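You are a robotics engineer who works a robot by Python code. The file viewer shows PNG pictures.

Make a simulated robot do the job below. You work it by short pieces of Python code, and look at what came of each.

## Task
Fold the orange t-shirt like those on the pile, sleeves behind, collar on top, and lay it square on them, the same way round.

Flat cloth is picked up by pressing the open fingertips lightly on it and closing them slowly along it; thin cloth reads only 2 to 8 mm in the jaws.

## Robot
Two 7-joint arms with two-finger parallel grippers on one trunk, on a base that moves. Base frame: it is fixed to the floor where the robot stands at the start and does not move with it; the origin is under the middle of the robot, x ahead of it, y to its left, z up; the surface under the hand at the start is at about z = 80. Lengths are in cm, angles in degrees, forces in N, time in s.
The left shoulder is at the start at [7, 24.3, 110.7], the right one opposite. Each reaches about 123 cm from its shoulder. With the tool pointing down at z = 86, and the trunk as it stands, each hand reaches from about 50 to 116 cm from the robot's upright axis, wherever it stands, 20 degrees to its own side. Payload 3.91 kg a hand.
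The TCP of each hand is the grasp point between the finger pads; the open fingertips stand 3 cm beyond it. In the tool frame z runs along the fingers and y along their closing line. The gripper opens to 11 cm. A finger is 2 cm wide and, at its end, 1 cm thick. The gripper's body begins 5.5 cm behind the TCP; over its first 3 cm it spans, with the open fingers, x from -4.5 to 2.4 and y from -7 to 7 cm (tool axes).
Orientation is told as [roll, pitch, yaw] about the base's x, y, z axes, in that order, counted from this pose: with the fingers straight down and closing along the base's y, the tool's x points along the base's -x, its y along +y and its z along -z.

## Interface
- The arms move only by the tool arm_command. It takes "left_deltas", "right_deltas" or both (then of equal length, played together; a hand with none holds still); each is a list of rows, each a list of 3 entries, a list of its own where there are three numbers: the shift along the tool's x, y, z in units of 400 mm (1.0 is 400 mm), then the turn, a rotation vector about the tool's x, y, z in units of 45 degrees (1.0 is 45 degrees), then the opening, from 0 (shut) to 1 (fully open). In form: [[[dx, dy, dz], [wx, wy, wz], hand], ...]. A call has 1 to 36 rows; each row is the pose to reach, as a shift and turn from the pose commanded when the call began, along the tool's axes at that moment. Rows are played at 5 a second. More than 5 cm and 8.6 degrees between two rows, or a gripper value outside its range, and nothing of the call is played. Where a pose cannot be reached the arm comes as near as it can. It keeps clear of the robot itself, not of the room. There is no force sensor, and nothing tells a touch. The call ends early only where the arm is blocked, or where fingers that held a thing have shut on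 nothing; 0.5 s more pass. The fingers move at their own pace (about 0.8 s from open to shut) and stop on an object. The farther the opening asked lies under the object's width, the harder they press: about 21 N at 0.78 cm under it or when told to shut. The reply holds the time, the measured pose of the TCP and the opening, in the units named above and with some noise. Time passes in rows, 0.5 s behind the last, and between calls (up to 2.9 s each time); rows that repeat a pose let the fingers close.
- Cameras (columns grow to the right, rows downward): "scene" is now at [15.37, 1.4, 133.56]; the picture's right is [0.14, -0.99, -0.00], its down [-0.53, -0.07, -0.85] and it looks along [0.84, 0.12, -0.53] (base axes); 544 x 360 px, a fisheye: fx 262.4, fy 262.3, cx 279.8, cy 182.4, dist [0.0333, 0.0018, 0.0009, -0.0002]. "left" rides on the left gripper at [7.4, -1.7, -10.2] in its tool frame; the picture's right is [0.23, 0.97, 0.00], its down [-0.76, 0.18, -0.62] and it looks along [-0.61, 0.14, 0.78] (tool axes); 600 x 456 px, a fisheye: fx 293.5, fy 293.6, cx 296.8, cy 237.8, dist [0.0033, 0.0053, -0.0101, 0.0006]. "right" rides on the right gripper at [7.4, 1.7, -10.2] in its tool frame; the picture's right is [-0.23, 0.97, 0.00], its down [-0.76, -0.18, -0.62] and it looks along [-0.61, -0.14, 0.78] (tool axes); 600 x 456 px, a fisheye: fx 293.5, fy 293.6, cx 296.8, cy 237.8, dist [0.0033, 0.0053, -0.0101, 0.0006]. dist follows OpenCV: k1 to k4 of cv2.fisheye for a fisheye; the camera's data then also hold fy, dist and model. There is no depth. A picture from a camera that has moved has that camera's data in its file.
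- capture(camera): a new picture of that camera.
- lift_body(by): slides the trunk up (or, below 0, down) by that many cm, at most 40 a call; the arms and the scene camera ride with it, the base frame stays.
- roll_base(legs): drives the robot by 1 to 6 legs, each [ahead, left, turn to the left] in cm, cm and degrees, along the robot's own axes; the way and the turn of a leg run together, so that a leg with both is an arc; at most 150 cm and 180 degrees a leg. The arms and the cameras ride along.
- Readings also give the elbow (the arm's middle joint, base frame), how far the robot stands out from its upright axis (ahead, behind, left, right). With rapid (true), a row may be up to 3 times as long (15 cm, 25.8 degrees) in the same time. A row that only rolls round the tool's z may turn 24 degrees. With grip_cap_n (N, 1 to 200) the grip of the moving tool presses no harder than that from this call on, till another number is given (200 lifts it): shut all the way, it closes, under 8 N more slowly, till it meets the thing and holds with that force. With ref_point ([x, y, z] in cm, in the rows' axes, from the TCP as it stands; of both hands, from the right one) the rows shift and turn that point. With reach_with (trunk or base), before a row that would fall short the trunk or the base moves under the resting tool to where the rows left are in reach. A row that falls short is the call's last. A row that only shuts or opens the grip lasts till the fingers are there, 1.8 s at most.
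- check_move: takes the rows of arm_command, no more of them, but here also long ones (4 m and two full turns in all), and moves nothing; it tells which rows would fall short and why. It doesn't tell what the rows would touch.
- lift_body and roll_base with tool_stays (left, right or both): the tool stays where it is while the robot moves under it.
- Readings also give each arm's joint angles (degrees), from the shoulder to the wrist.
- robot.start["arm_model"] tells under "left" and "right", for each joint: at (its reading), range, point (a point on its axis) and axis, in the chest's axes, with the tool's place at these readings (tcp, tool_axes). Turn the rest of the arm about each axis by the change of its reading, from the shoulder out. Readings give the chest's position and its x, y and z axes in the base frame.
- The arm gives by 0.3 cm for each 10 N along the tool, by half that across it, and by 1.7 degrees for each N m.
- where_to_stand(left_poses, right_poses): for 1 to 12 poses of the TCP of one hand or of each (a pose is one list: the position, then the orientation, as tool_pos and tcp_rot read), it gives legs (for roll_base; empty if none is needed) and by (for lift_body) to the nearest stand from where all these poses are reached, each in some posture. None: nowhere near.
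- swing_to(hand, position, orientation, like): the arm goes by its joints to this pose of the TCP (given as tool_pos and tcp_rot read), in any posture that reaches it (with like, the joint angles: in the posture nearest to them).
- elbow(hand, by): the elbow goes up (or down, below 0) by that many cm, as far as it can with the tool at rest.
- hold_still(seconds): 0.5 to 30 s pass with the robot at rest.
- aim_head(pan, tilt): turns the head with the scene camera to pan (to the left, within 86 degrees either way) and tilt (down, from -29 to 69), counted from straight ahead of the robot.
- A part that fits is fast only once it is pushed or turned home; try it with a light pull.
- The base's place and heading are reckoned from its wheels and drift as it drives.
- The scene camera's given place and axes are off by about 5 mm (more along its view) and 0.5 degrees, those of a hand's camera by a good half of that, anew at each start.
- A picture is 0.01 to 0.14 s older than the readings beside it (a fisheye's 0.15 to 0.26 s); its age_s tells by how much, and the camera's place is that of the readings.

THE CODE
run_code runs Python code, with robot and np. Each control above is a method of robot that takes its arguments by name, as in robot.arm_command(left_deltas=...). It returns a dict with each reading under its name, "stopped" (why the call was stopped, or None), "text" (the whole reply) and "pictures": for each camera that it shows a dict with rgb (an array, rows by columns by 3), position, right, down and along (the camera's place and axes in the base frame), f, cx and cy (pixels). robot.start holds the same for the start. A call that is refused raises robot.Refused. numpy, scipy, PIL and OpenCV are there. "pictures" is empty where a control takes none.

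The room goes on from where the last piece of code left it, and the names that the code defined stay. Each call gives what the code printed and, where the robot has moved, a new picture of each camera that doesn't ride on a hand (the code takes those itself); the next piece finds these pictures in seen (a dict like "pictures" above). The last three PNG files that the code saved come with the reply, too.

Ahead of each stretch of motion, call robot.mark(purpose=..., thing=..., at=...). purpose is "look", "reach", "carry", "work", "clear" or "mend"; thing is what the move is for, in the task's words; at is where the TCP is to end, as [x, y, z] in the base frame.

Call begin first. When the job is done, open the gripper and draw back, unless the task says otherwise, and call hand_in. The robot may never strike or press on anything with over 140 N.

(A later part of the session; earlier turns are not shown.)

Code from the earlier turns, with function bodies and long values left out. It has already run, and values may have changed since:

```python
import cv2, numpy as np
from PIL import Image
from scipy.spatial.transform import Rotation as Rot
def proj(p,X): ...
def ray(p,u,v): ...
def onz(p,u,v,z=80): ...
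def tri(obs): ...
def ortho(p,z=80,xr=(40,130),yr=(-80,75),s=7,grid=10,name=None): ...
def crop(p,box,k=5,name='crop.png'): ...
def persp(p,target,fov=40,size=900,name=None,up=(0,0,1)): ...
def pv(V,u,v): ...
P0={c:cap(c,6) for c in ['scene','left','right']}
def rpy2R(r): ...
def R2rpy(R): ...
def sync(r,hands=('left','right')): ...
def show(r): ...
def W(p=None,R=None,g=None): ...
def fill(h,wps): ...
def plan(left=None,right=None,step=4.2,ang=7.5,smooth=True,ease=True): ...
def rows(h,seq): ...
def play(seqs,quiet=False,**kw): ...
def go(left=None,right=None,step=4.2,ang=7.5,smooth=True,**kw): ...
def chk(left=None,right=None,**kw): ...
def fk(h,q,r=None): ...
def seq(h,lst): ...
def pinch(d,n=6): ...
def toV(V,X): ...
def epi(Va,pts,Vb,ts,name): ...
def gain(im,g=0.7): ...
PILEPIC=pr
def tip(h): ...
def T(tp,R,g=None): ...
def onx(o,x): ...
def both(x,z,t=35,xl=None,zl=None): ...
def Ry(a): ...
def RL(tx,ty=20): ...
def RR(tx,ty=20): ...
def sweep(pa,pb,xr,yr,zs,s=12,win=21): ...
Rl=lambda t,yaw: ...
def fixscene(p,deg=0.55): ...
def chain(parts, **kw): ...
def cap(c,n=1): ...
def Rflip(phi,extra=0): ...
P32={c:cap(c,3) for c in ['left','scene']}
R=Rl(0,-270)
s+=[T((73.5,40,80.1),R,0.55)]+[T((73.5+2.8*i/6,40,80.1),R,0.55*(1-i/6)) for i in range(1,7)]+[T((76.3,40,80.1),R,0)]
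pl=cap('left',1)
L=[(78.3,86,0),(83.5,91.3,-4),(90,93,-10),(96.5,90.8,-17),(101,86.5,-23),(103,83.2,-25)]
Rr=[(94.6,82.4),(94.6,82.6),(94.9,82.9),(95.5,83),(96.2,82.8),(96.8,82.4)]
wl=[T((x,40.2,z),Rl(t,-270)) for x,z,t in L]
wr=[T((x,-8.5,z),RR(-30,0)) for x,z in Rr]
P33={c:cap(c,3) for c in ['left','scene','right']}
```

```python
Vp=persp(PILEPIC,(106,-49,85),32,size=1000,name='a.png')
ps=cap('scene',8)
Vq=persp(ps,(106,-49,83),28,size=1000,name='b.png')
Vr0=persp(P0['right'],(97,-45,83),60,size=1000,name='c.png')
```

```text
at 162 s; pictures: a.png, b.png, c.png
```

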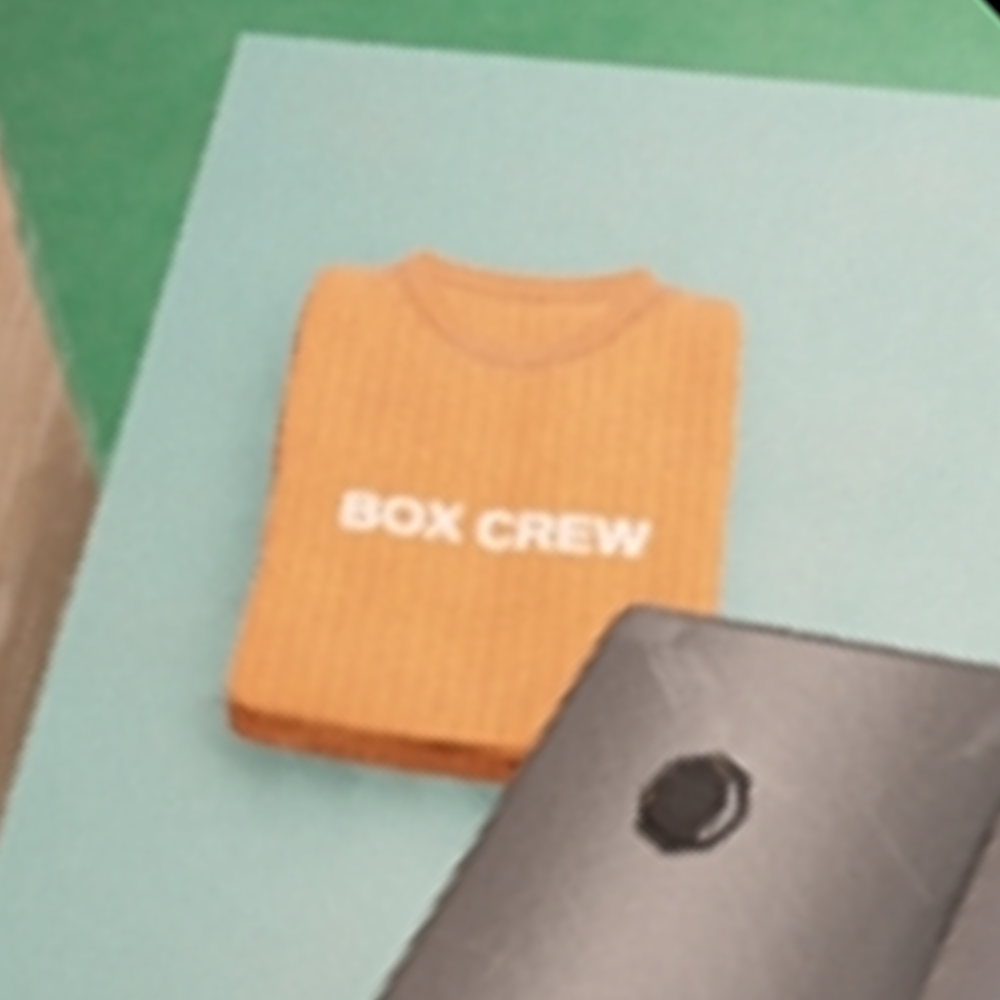

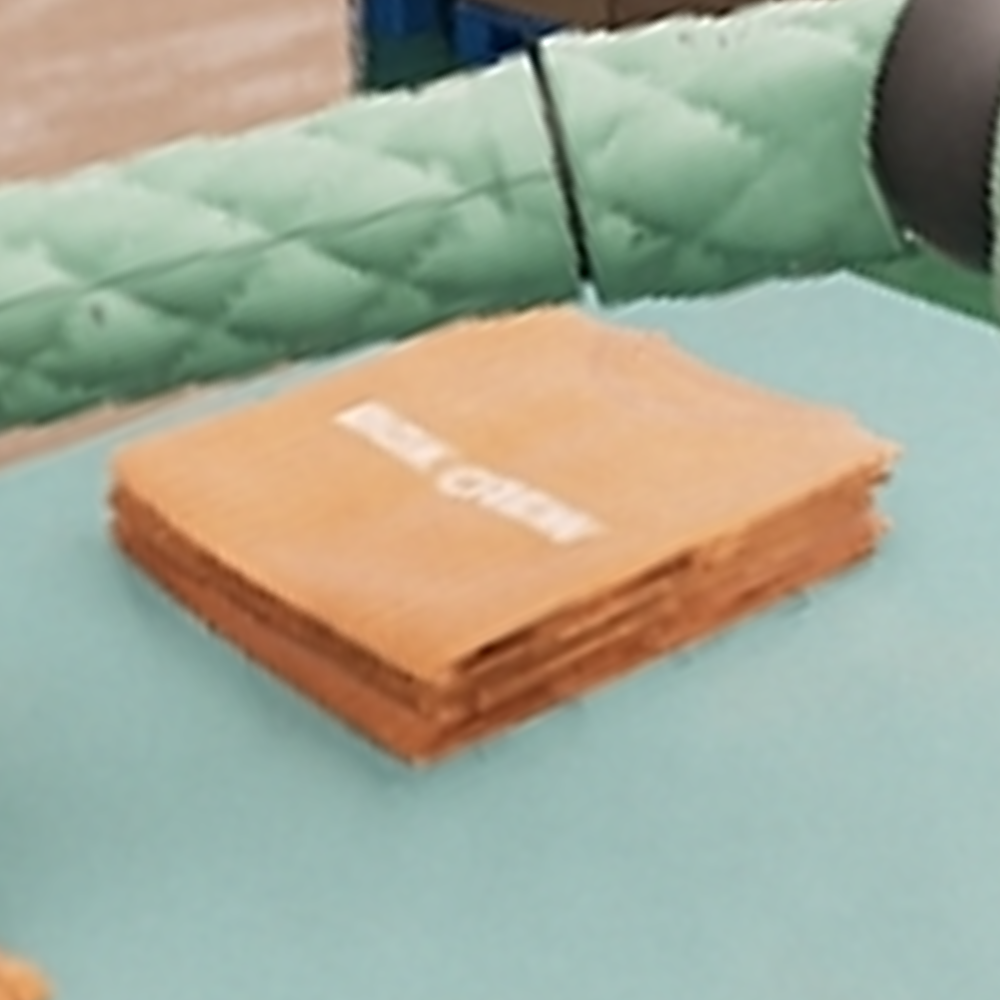

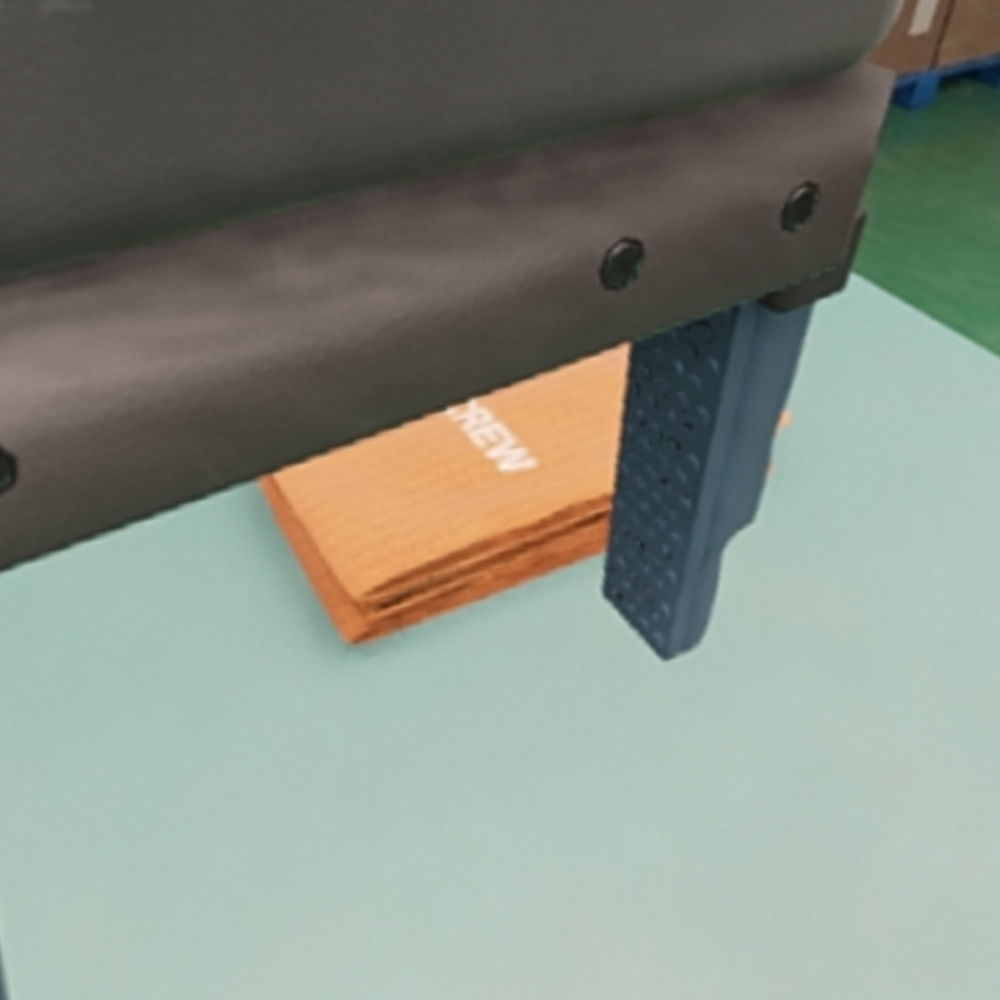

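```python
print('W top',tri([pv(Vp,652,522),pv(Vq,608,528),pv(Vr0,538,463)]))
print('B',tri([pv(Vp,338,527),pv(Vq,332,417)]))
print('far collar-end corner',tri([pv(Vp,320,268),pv(Vq,572,304)]))
print('near collar-end corner',tri([pv(Vp,740,303),pv(Vq,900,448),pv(Vr0,790,418)]))
print('far fold corner',tri([pv(Vp,230,686),pv(Vq,113,455)]))
print('near fold corner',tri([pv(Vq,440,680),pv(Vr0,358,597)]))
print('near fold bottom',onz(*pv(Vq,420,765),80.2),onz(*pv(Vr0,353,645),80.2))
print('necks',tri([pv(Vp,422,250),pv(Vq,665,335)]),tri([pv(Vp,645,268),pv(Vq,850,413)]))
```

```text
W top (array([ 96.87589817, -47.76041564,  85.36173462]), [array([-0.3,  0.3]), array([0.3, 0.5]), array([-0.1,  1.2])])
B (array([115.34632705, -45.62715903,  85.74663407]), [array([-0.4,  0.2]), array([ 0.4, -0.1])])
far collar-end corner (array([119.38574471, -67.44548672,  84.43568757]), [array([ 0.8, -0.3]), array([-0.8,  0.2])])
near collar-end corner (array([ 91.86104286, -64.87734704,  85.58707059]), [array([-0.6,  0.4]), array([1. , 0.8]), array([0.6, 2. ])])
far fold corner (array([119.9206813 , -34.74445488,  85.58445295]), [array([-0.4,  0.2]), array([ 0.4, -0.1])])
near fold corner (array([ 92.60751738, -32.95855913,  85.32812607]), [array([0.2, 0.6]), array([0.6, 1.1])])
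near fold bottom [ 94.25260152 -32.9446874   80.2       ] [ 93.34050095 -32.48040087  80.2       ]
necks (array([112.97944503, -69.44442896,  84.05046478]), [array([-0.1,  0.1]), array([ 0.1, -0. ])]) (array([ 98.07587767, -68.41891998,  84.52024357]), [array([-0.6,  0.2]), array([ 0.6, -0.1])])
at 162 s; pictures: none, as the robot has not moved
```

```python
s=chain([dict(left=[T((106.3,40,82.8),Rl(-28,-270))],right=[T((98,-8.3,82.2),RR(-32,0))],step=1.3),
         ('grip',{'left':[0.2,0.36,0.36],'right':[0.15,0.3,0.3]})])
r=play(s,quiet=True)
RLf=rpy2R((0,-6,180)); RRn=rpy2R((0,-14,0))
wl=[T((109,39.5,87),Rl(-25,-268),0.38),T((114,18,93),Rl(-14,-225),0.45),T((117,-9,89),RLf,0.5)]
wr=[T((100.3,-9.5,86),RR(-28,0),0.32),T((97,-10,90),Ry(0)@rpy2R((0,-7,-45)),0.42),T((94.6,-9.5,89),RRn,0.5)]
chk(left=wl,right=wr)
```

```text
16 every row is in reach
at 164 s; pictures: scene
```

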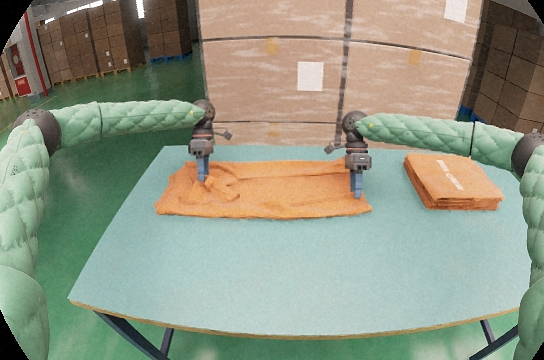

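```python
P34={c:cap(c,3) for c in ['left','scene']}
robot.mark(purpose='reach',thing='hem corners of the orange t-shirt',at=[117,-9,92])
r=go(left=wl,right=wr)
P35={c:cap(c,3) for c in ['left','scene','right']}
ortho(P35['scene'],81,(80,130),(-25,65),12,10,'a.png')
A=ortho(P35['left'],81,(85,125),(-20,15),20,5);B=ortho(P35['right'],81,(85,125),(-20,15),20,5)
Image.fromarray(np.hstack([A,B])).save('b.png')
ortho(P34['left'],81,(80,125),(15,65),20,5,'c.png');
```

```text
t 167.5 stopped None
  left [117.28, -9.18, 91.97] [-0.1, -6.1, -180.0] open 5.43 q [102.7, -10.9, -120.5, 42.9, -52.7, 81.9, 46.4] elb [82.3, 25.3, 120.3]
  right [93.84, -9.55, 92.02] [0.0, -14.1, 0.2] open 5.4 q [101.4, 55.6, -102.8, 121.3, -99.8, 77.9, -113.5] elb [63.3, -52.4, 116.4]
  base [23.42, 14.3, -0.3] chest [24.8, 14.18, 110.52]
at 167 s; pictures: scene, a.png, b.png, c.png
```

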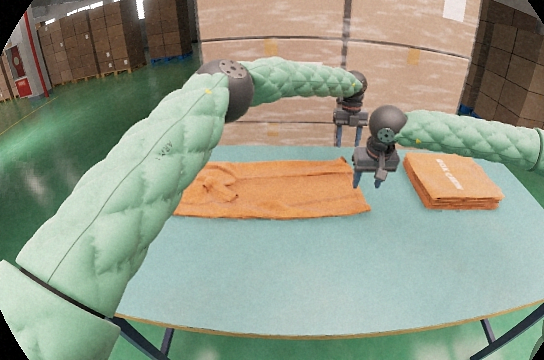

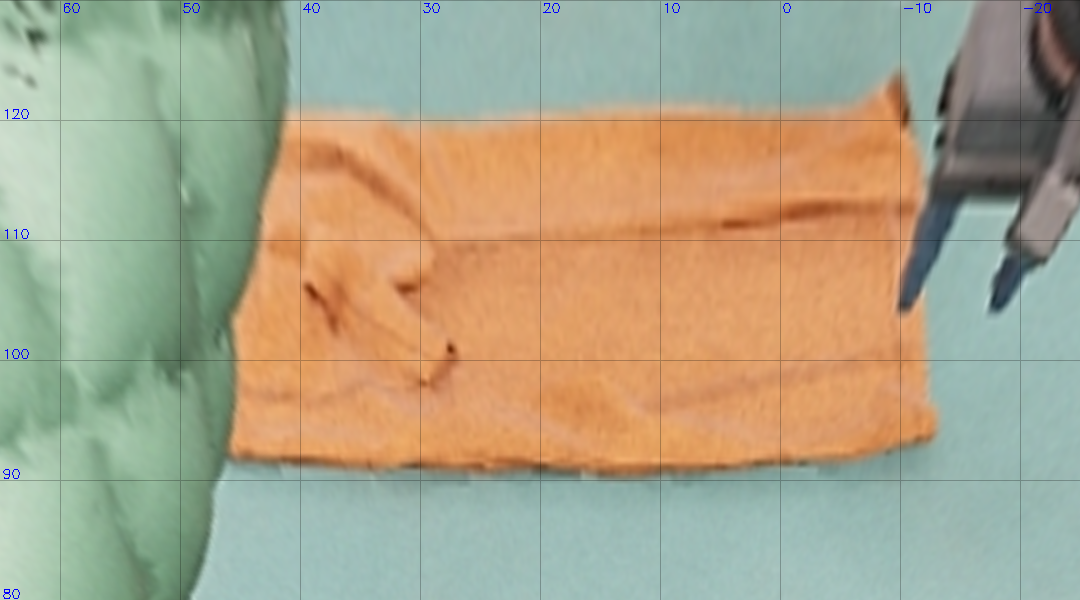

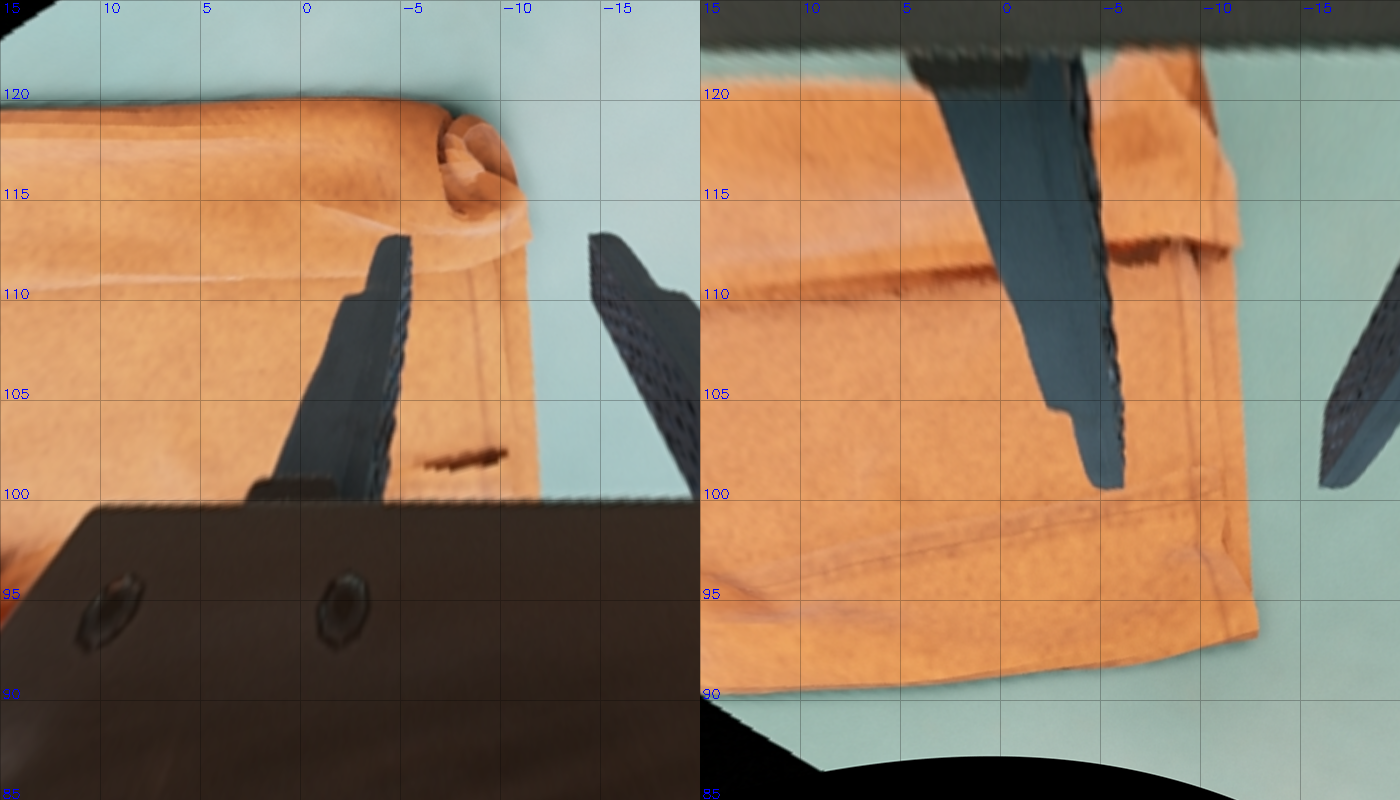

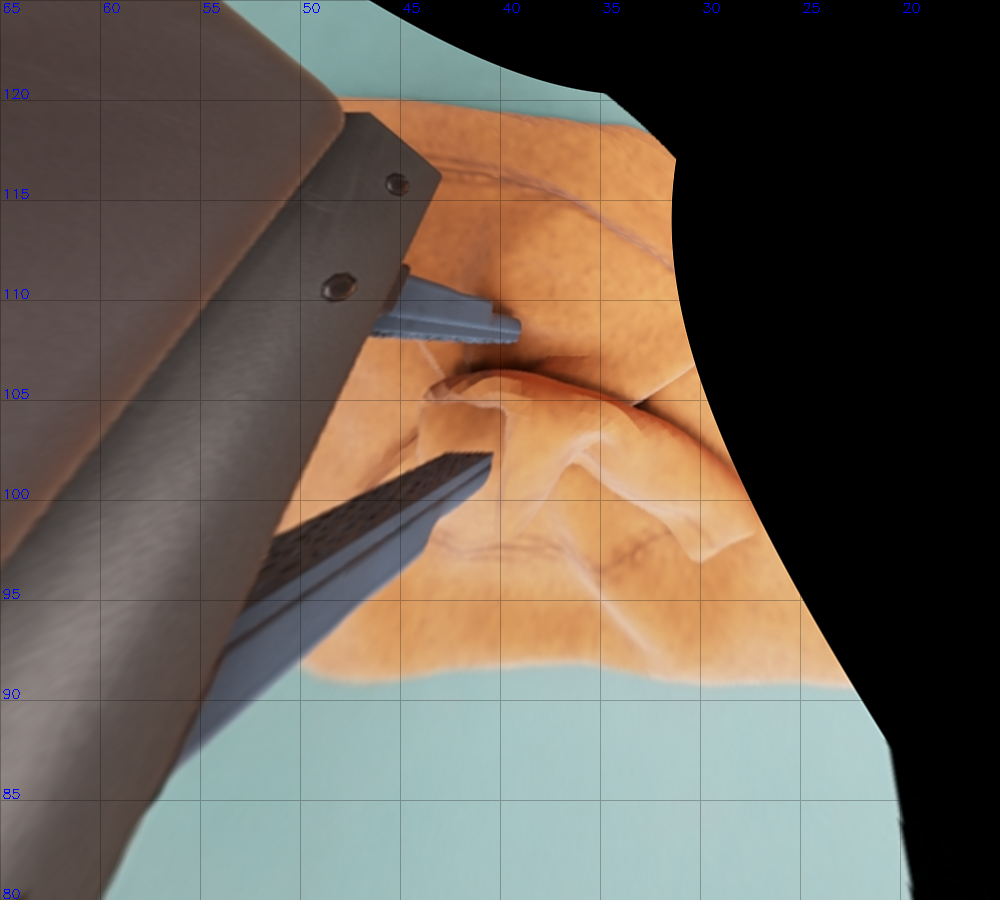

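```python
def Rx(a): return Rot.from_euler('x',a,degrees=True).as_matrix()
RLf=rpy2R((0,-4,180)); RRn=rpy2R((0,-10,0))
op=0.56; hw=op*5.5
cl=np.array([116.3,-6.5-hw,80.2]); cr=np.array([95.4,-7.7-hw,80.3])
s=chain([dict(left=[T(cl+[0,0,3],RLf,op),T(cl,RLf,op)],right=[T(cr+[0,0,3],RRn,op),T(cr,RRn,op)],step=2.5)])
for h,c,R in(('left',cl,RLf),('right',cr,RRn)):
    s[h]+=[T(c,R,op)]+[T(c+[0,(hw-0.4)*i/6,0],R,op*(1-i/6)) for i in range(1,7)]+[T(c+[0,hw-0.4,0],R,0)]
robot.mark(purpose='reach',thing='hem corners of the orange t-shirt',at=[116.5,-6.9,83.2])
r=play(s)
path=[(-5,85.5,0),(1,94.5,0),(10,100.5,5),(20,102,12),(31,98.5,20),(40,91.5,26),(44.3,86.5,28),(46,83.6,28)]
wl=[T((116.3-0.7*i/7,y,z),Rx(-t)@rpy2R((0,-4-4*i/7,180))) for i,(y,z,t) in enumerate(path)]
wr=[T((95.4-0.7*i/7,y-1.2*(1-i/7),z),Rx(-t)@rpy2R((0,-10-10*i/7,0))) for i,(y,z,t) in enumerate(path)]
chk(left=wl,right=wr)
```

```text
t 170.3 stopped None
  left [116.54, -7.26, 83.69] [0.0, -3.9, -179.7] open 0.6 q [99.4, -8.2, -122.5, 48.9, -56.6, 74.0, 49.1] elb [83.3, 27.8, 117.3]
  right [94.83, -8.29, 83.47] [0.1, -10.0, -0.2] open 0.48 q [96.0, 52.2, -106.2, 117.2, -101.9, 73.9, -113.0] elb [66.2, -50.4, 113.3]
  base [23.42, 14.3, -0.3] chest [24.62, 14.17, 110.52]
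18 every row is in reach
at 170 s; pictures: scene
```

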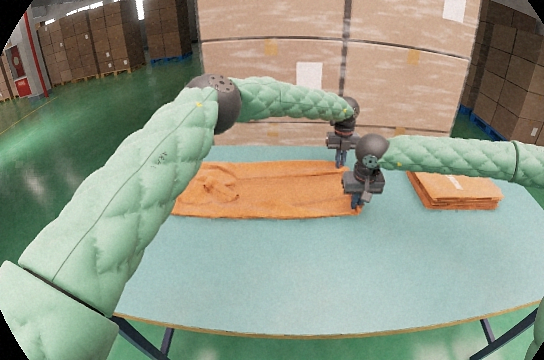

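```python
P36={c:cap(c,1) for c in ['left','right']}
Image.fromarray(np.hstack([P36['left']['rgb'],P36['right']['rgb']])).save('c.png')
```

```text
at 170 s; pictures: c.png
```

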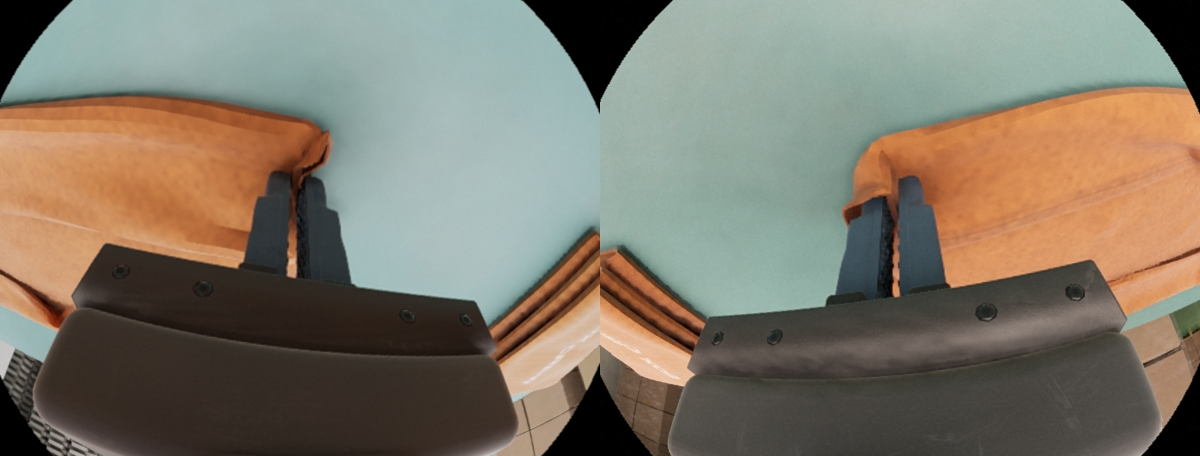

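```python
robot.mark(purpose='work',thing='orange t-shirt (fold the hem up to the shoulders)',at=wl[-1][0].round(1).tolist())
r=go(left=wl,right=wr,step=3.2)
P37={c:cap(c,3) for c in ['left','scene','right']}
ortho(P37['scene'],82,(80,130),(5,65),16,10,'a.png')
A=ortho(P37['left'],81.5,(85,125),(15,60),16,5);B=ortho(P37['right'],81.5,(85,125),(15,60),16,5)
Image.fromarray(np.hstack([A,B])).save('b.png')
Image.fromarray(np.hstack([P37['left']['rgb'],P37['right']['rgb']])).save('c.png')
```

```text
t 175.9 stopped None
  left [115.97, 47.41, 86.13] [28.2, -7.3, 176.3] open 0.36 q [99.4, 43.3, -114.5, 71.7, -47.9, 72.6, 15.2] elb [72.2, 73.3, 116.0]
  right [93.64, 47.31, 86.05] [-29.6, -17.6, 9.6] open 0.48 q [100.7, -15.6, -110.4, 77.6, -95.5, 96.8, -93.9] elb [81.1, 8.1, 118.9]
  base [23.42, 14.3, -0.3] chest [24.83, 15.2, 110.59]
at 176 s; pictures: scene, a.png, b.png, c.png
```

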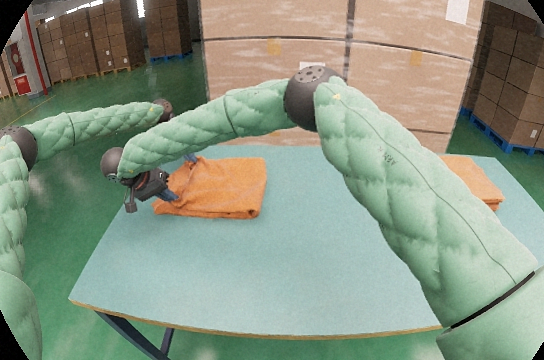

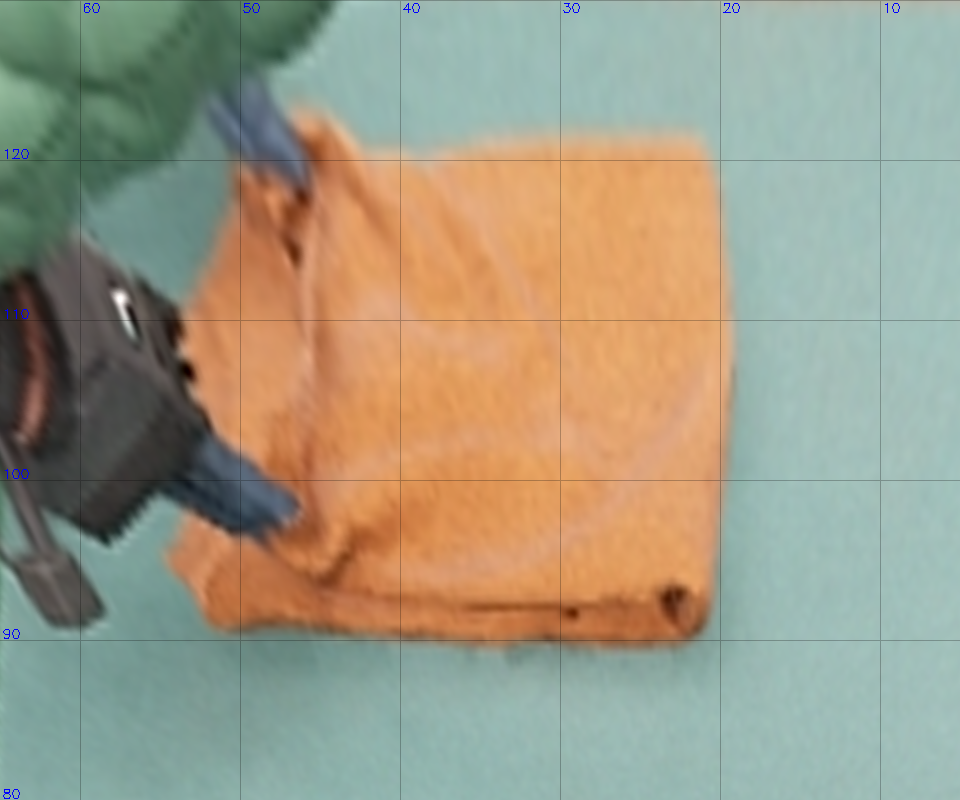

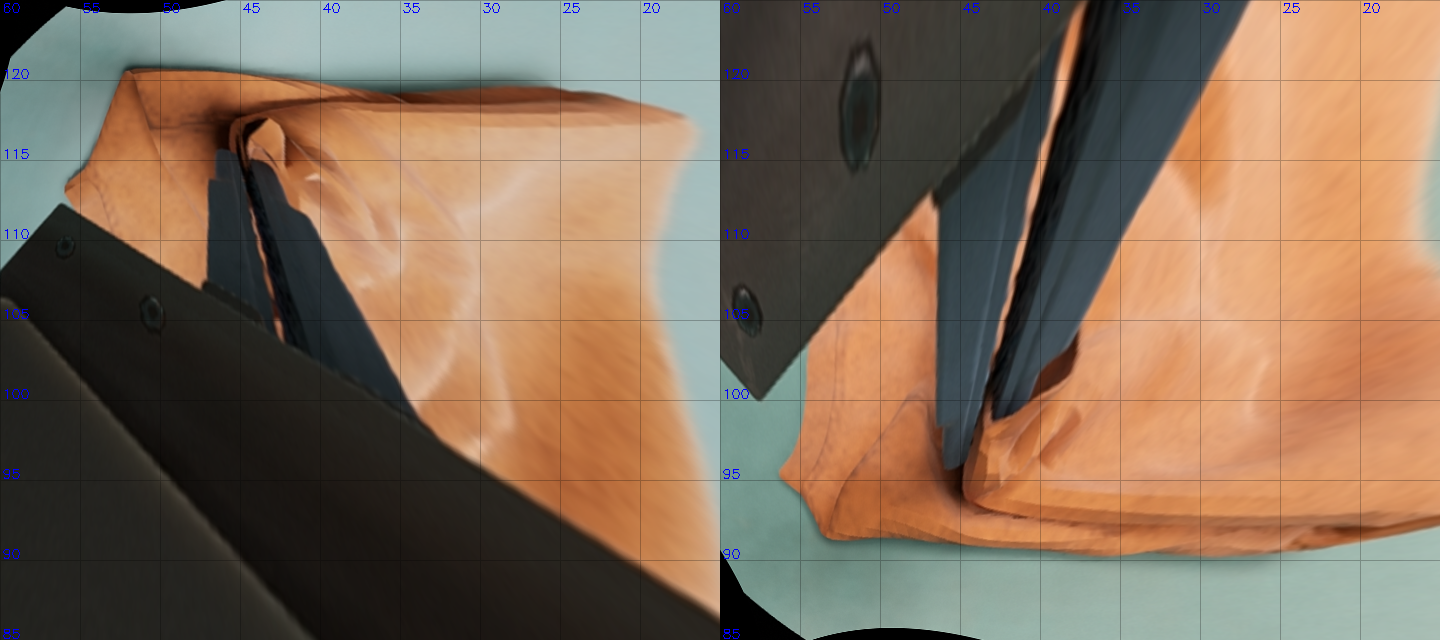

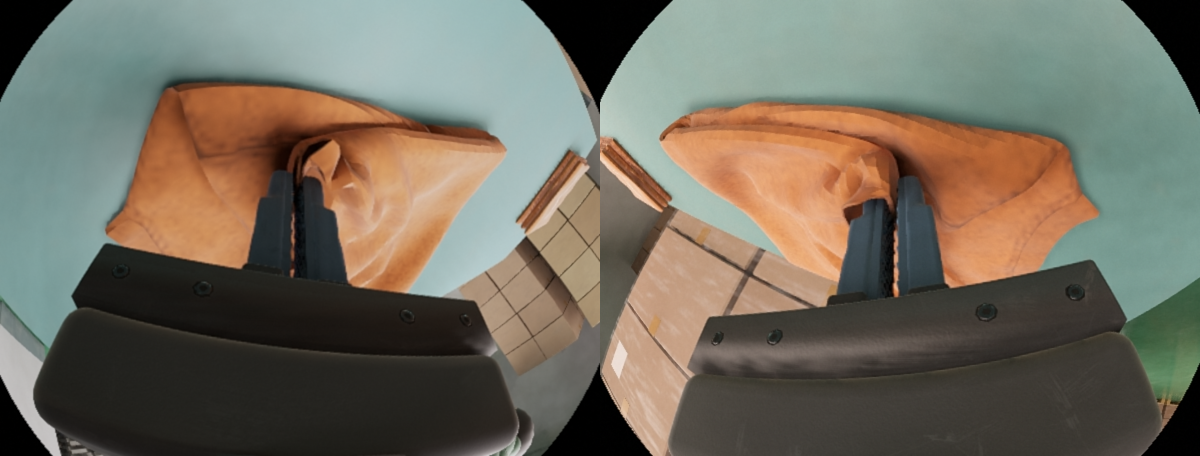

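```python
Ra=Rx(-30)@rpy2R((0,-8,180)); Rb=Rx(-30)@rpy2R((0,-18,0))
s=chain([dict(left=[T((115.9,47.8,82.3),Ra)],right=[T((94.5,47.8,82.3),Rb)],step=1.3),
         ('grip',{'left':[0.15,0.25,0.25],'right':[0.15,0.25,0.25]}),
         dict(left=[T((116,51.5,82.4),Ra,0.25),T((116.6,53.5,83.8),Rx(-20)@rpy2R((0,-7,180)),0.35),T((117.5,52,87),rpy2R((0,-6,180)),0.5)],
              right=[T((94.4,51.5,82.4),Rb,0.25),T((94.2,53.5,83.8),Rx(-20)@rpy2R((0,-17,0)),0.35),T((93.7,52,87),rpy2R((0,-16,0)),0.5)],step=2,ang=6)])
robot.mark(purpose='reach',thing='shoulder corners of the folded orange t-shirt',at=[117.8,52,90])
r=play(s)
P38={c:cap(c,3) for c in ['left','scene','right']}
persp(P38['scene'],(105,38,82),36,size=1000,name='a.png')
A=ortho(P38['left'],81,(85,125),(28,62),20,5);B=ortho(P38['right'],81,(85,125),(28,62),20,5)
Image.fromarray(np.hstack([A,B])).save('b.png')
Image.fromarray(np.hstack([P38['left']['rgb'],P38['right']['rgb']])).save('c.png')
```

```text
t 180.5 stopped None
  left [117.83, 51.91, 89.91] [0.1, -5.9, -180.0] open 5.58 q [108.8, 37.9, -125.2, 71.6, -65.6, 78.4, 25.5] elb [73.6, 69.5, 122.9]
  right [92.87, 52.01, 89.83] [-0.1, -16.0, 0.1] open 5.55 q [98.1, -9.1, -100.2, 82.9, -97.4, 80.0, -86.8] elb [82.9, 2.3, 117.3]
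  base [23.42, 14.3, -0.3] chest [24.85, 15.13, 110.48]
at 181 s; pictures: scene, a.png, b.png, c.png
```

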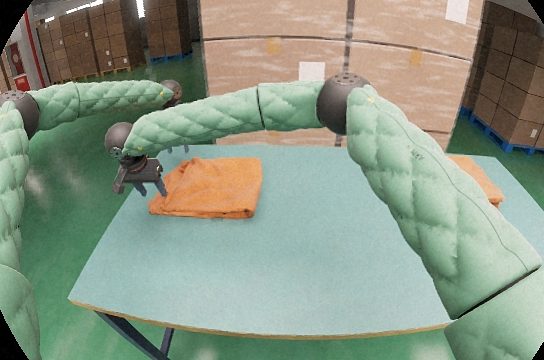

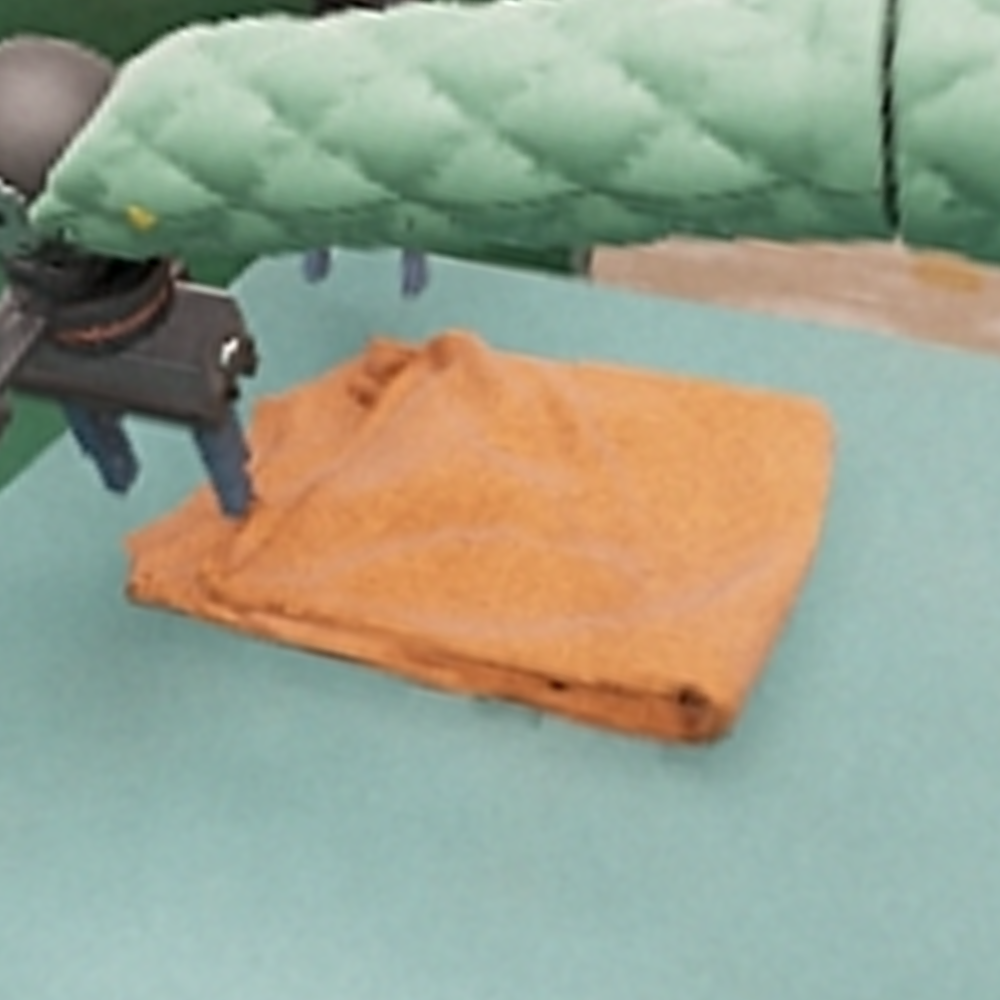

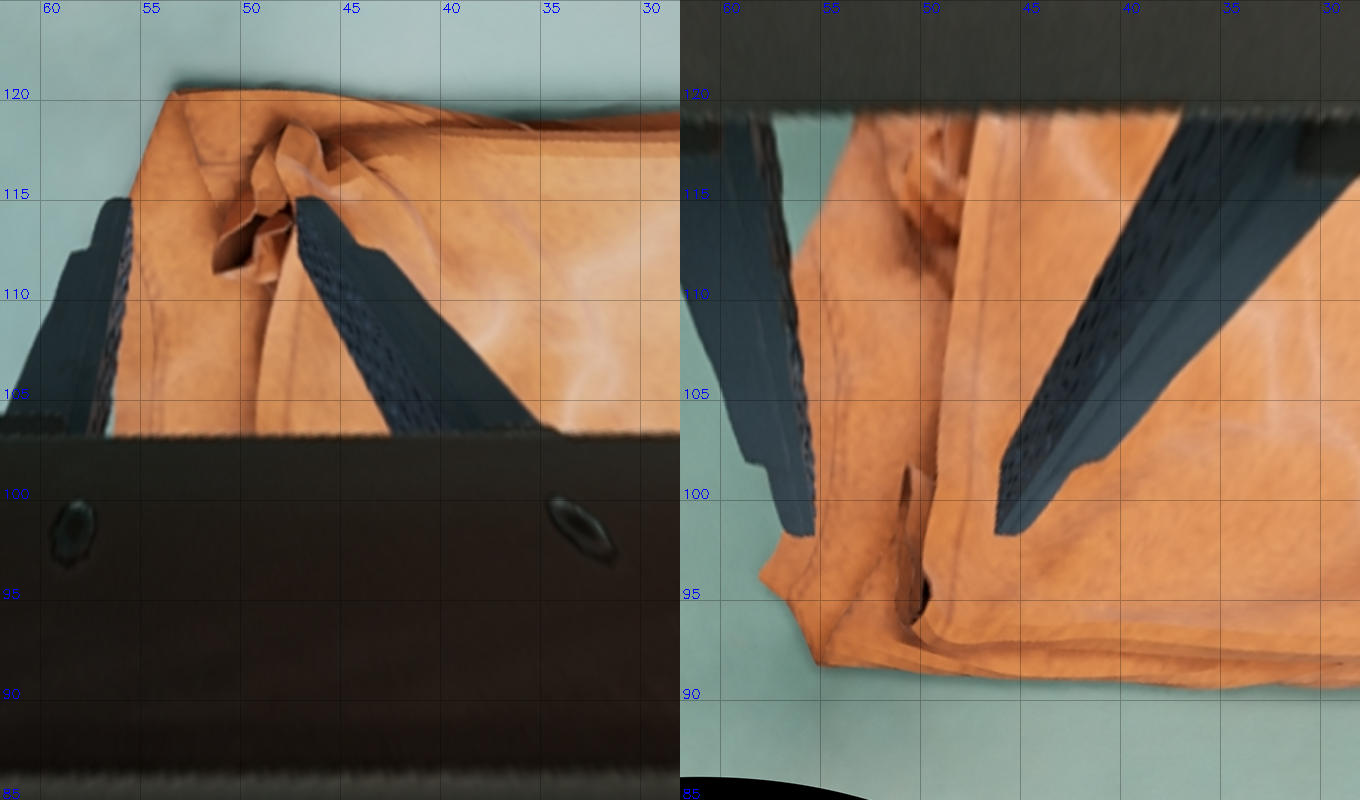

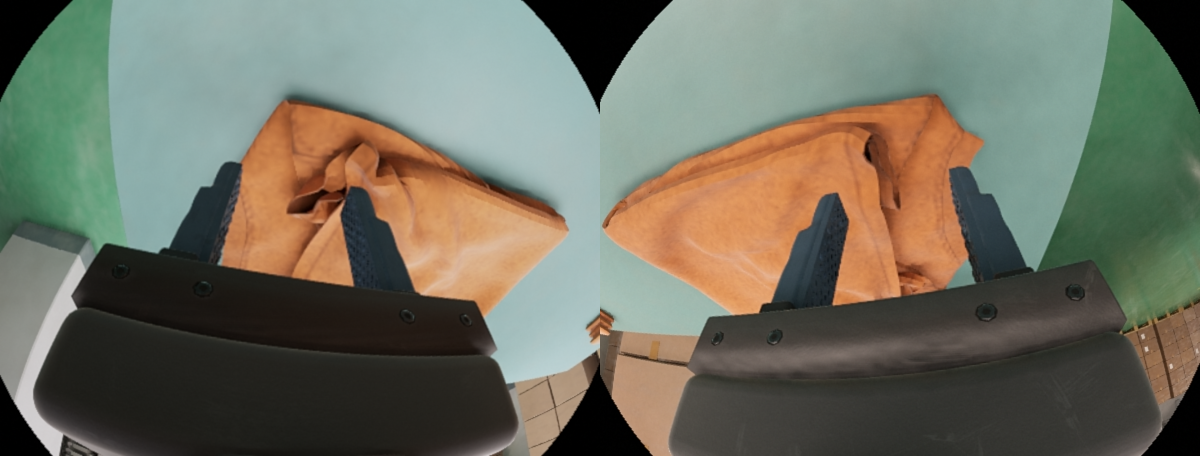

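```python
RLf=Rx(-4)@rpy2R((0,-4,180)); RRn=Rx(-4)@rpy2R((0,-12,0))
def pin(x,yin,w,z,R,g): return T((x,yin+w/2,z-0.035*w),R,g)
cfg={'left':(117.2,46.3,9.4,RLf),'right':(94.0,48.0,8.9,RRn)}
pre={h:[pin(x,y,w,84.5,R,w/11),pin(x,y,w,80.85,R,w/11)] for h,(x,y,w,R) in cfg.items()}
s=chain([dict(left=pre['left'],right=pre['right'],step=2)])
for h,(x,y,w,R) in cfg.items():
    s[h]+=[pin(x,y,w,80.85,R,w/11)]+[pin(x,y,w+(1.2-w)*i/8,80.85-0.3*i/8,R,(w+(1.2-w)*i/8)/11) for i in range(1,9)]+[pin(x,y,1.2,80.55,R,0)]*2
robot.mark(purpose='reach',thing='shoulder corners of the folded orange t-shirt',at=[117.4,47,83.5])
r=play(s)
```

```text
t 188.7 stopped None
  left [117.41, 47.01, 83.7] [4.2, -4.0, 179.5] open 0.69 q [104.3, 36.9, -123.8, 73.6, -65.5, 71.1, 28.0] elb [75.0, 68.7, 119.8]
  right [93.31, 48.81, 83.75] [-4.2, -12.1, 0.8] open 1.05 q [94.7, -7.9, -103.3, 82.4, -96.3, 80.7, -89.1] elb [83.5, 1.1, 114.1]
  base [23.42, 14.3, -0.3] chest [24.72, 15.06, 110.51]
at 189 s; pictures: scene
```

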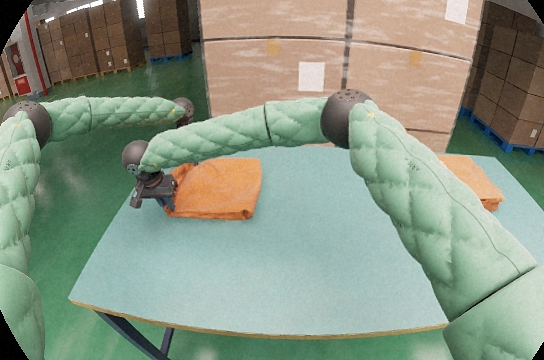

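```python
P39={c:cap(c,2) for c in ['left','right','scene']}
Image.fromarray(np.hstack([P39['left']['rgb'],P39['right']['rgb']])).resize((1600,608),Image.BICUBIC).save('c.png')
persp(P39['scene'],(105,38,82),36,size=900,name='a.png');
```

```text
at 189 s; pictures: c.png, a.png
```

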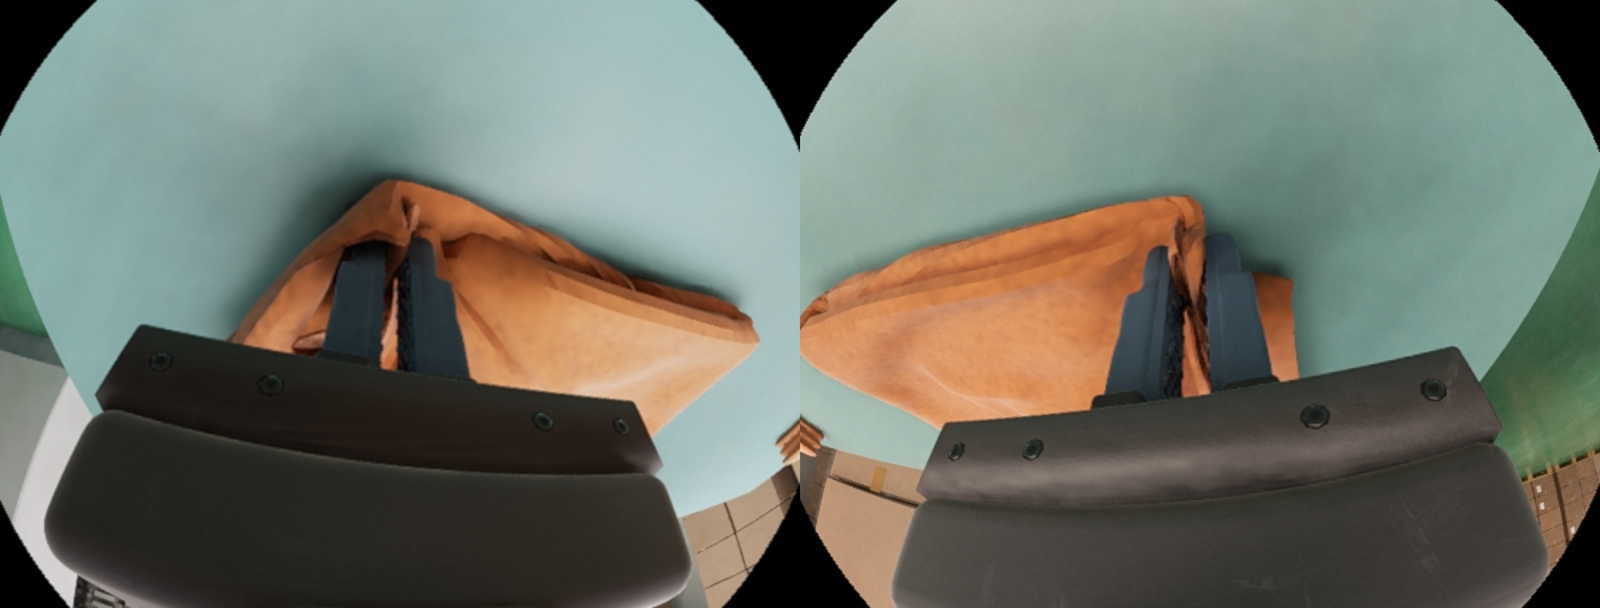

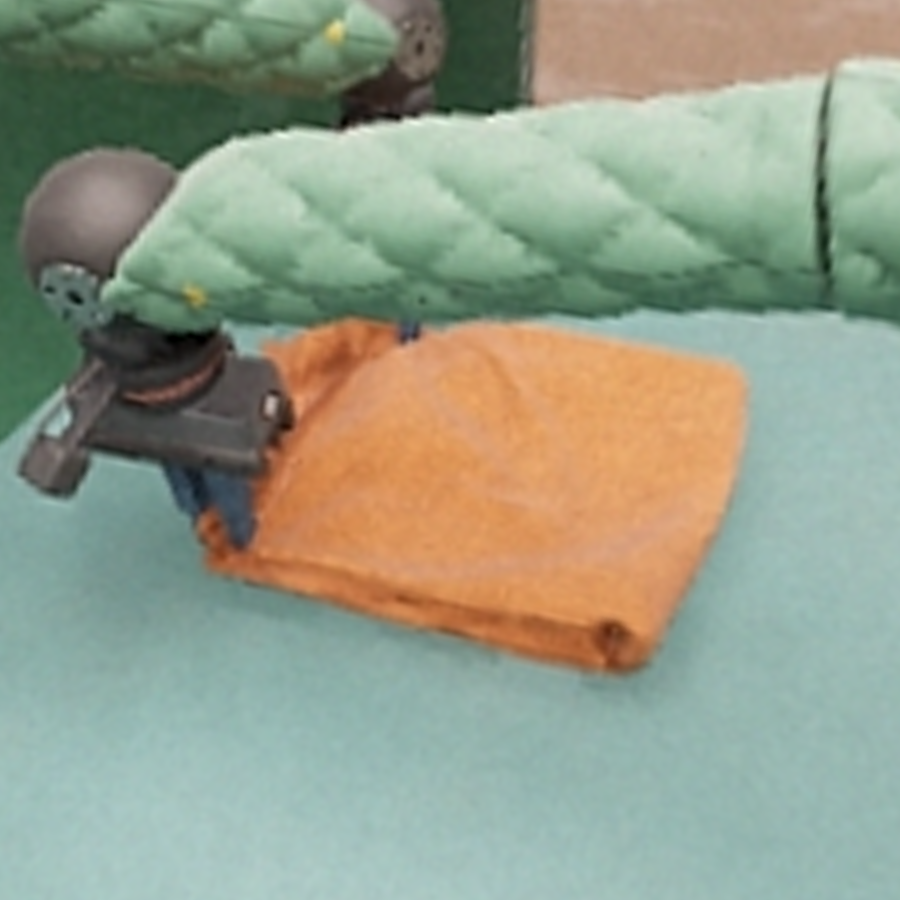

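```python
robot.mark(purpose='carry',thing='folded orange t-shirt',at=[117.4,46.5,89])
tl,tr=tip('left'),tip('right')
r=go(left=[T(tl+[0,-0.6,5],RLf)],right=[T(tr+[0,-0.6,5],RRn)],step=2)
P40={c:cap(c,2) for c in ['left','right','scene']}
Image.fromarray(np.hstack([P40['left']['rgb'],P40['right']['rgb']])).resize((1600,608),Image.BICUBIC).save('c.png')
persp(P40['left'],(117,47,84),60,size=900,name='b.png')
persp(P40['scene'],(105,38,82),36,size=900,name='a.png');
```

```text
t 189.8 stopped None
  left [117.42, 46.41, 88.53] [4.1, -4.0, 179.6] open 0.66 q [107.9, 36.9, -124.0, 74.6, -63.9, 73.6, 28.6] elb [74.4, 68.6, 122.4]
  right [93.34, 48.18, 88.48] [-4.2, -12.0, 0.8] open 0.99 q [97.5, -6.7, -100.9, 83.9, -94.0, 83.0, -89.6] elb [83.5, -0.0, 116.8]
  base [23.42, 14.3, -0.3] chest [24.83, 15.06, 110.43]
at 190 s; pictures: scene, c.png, b.png, a.png
```

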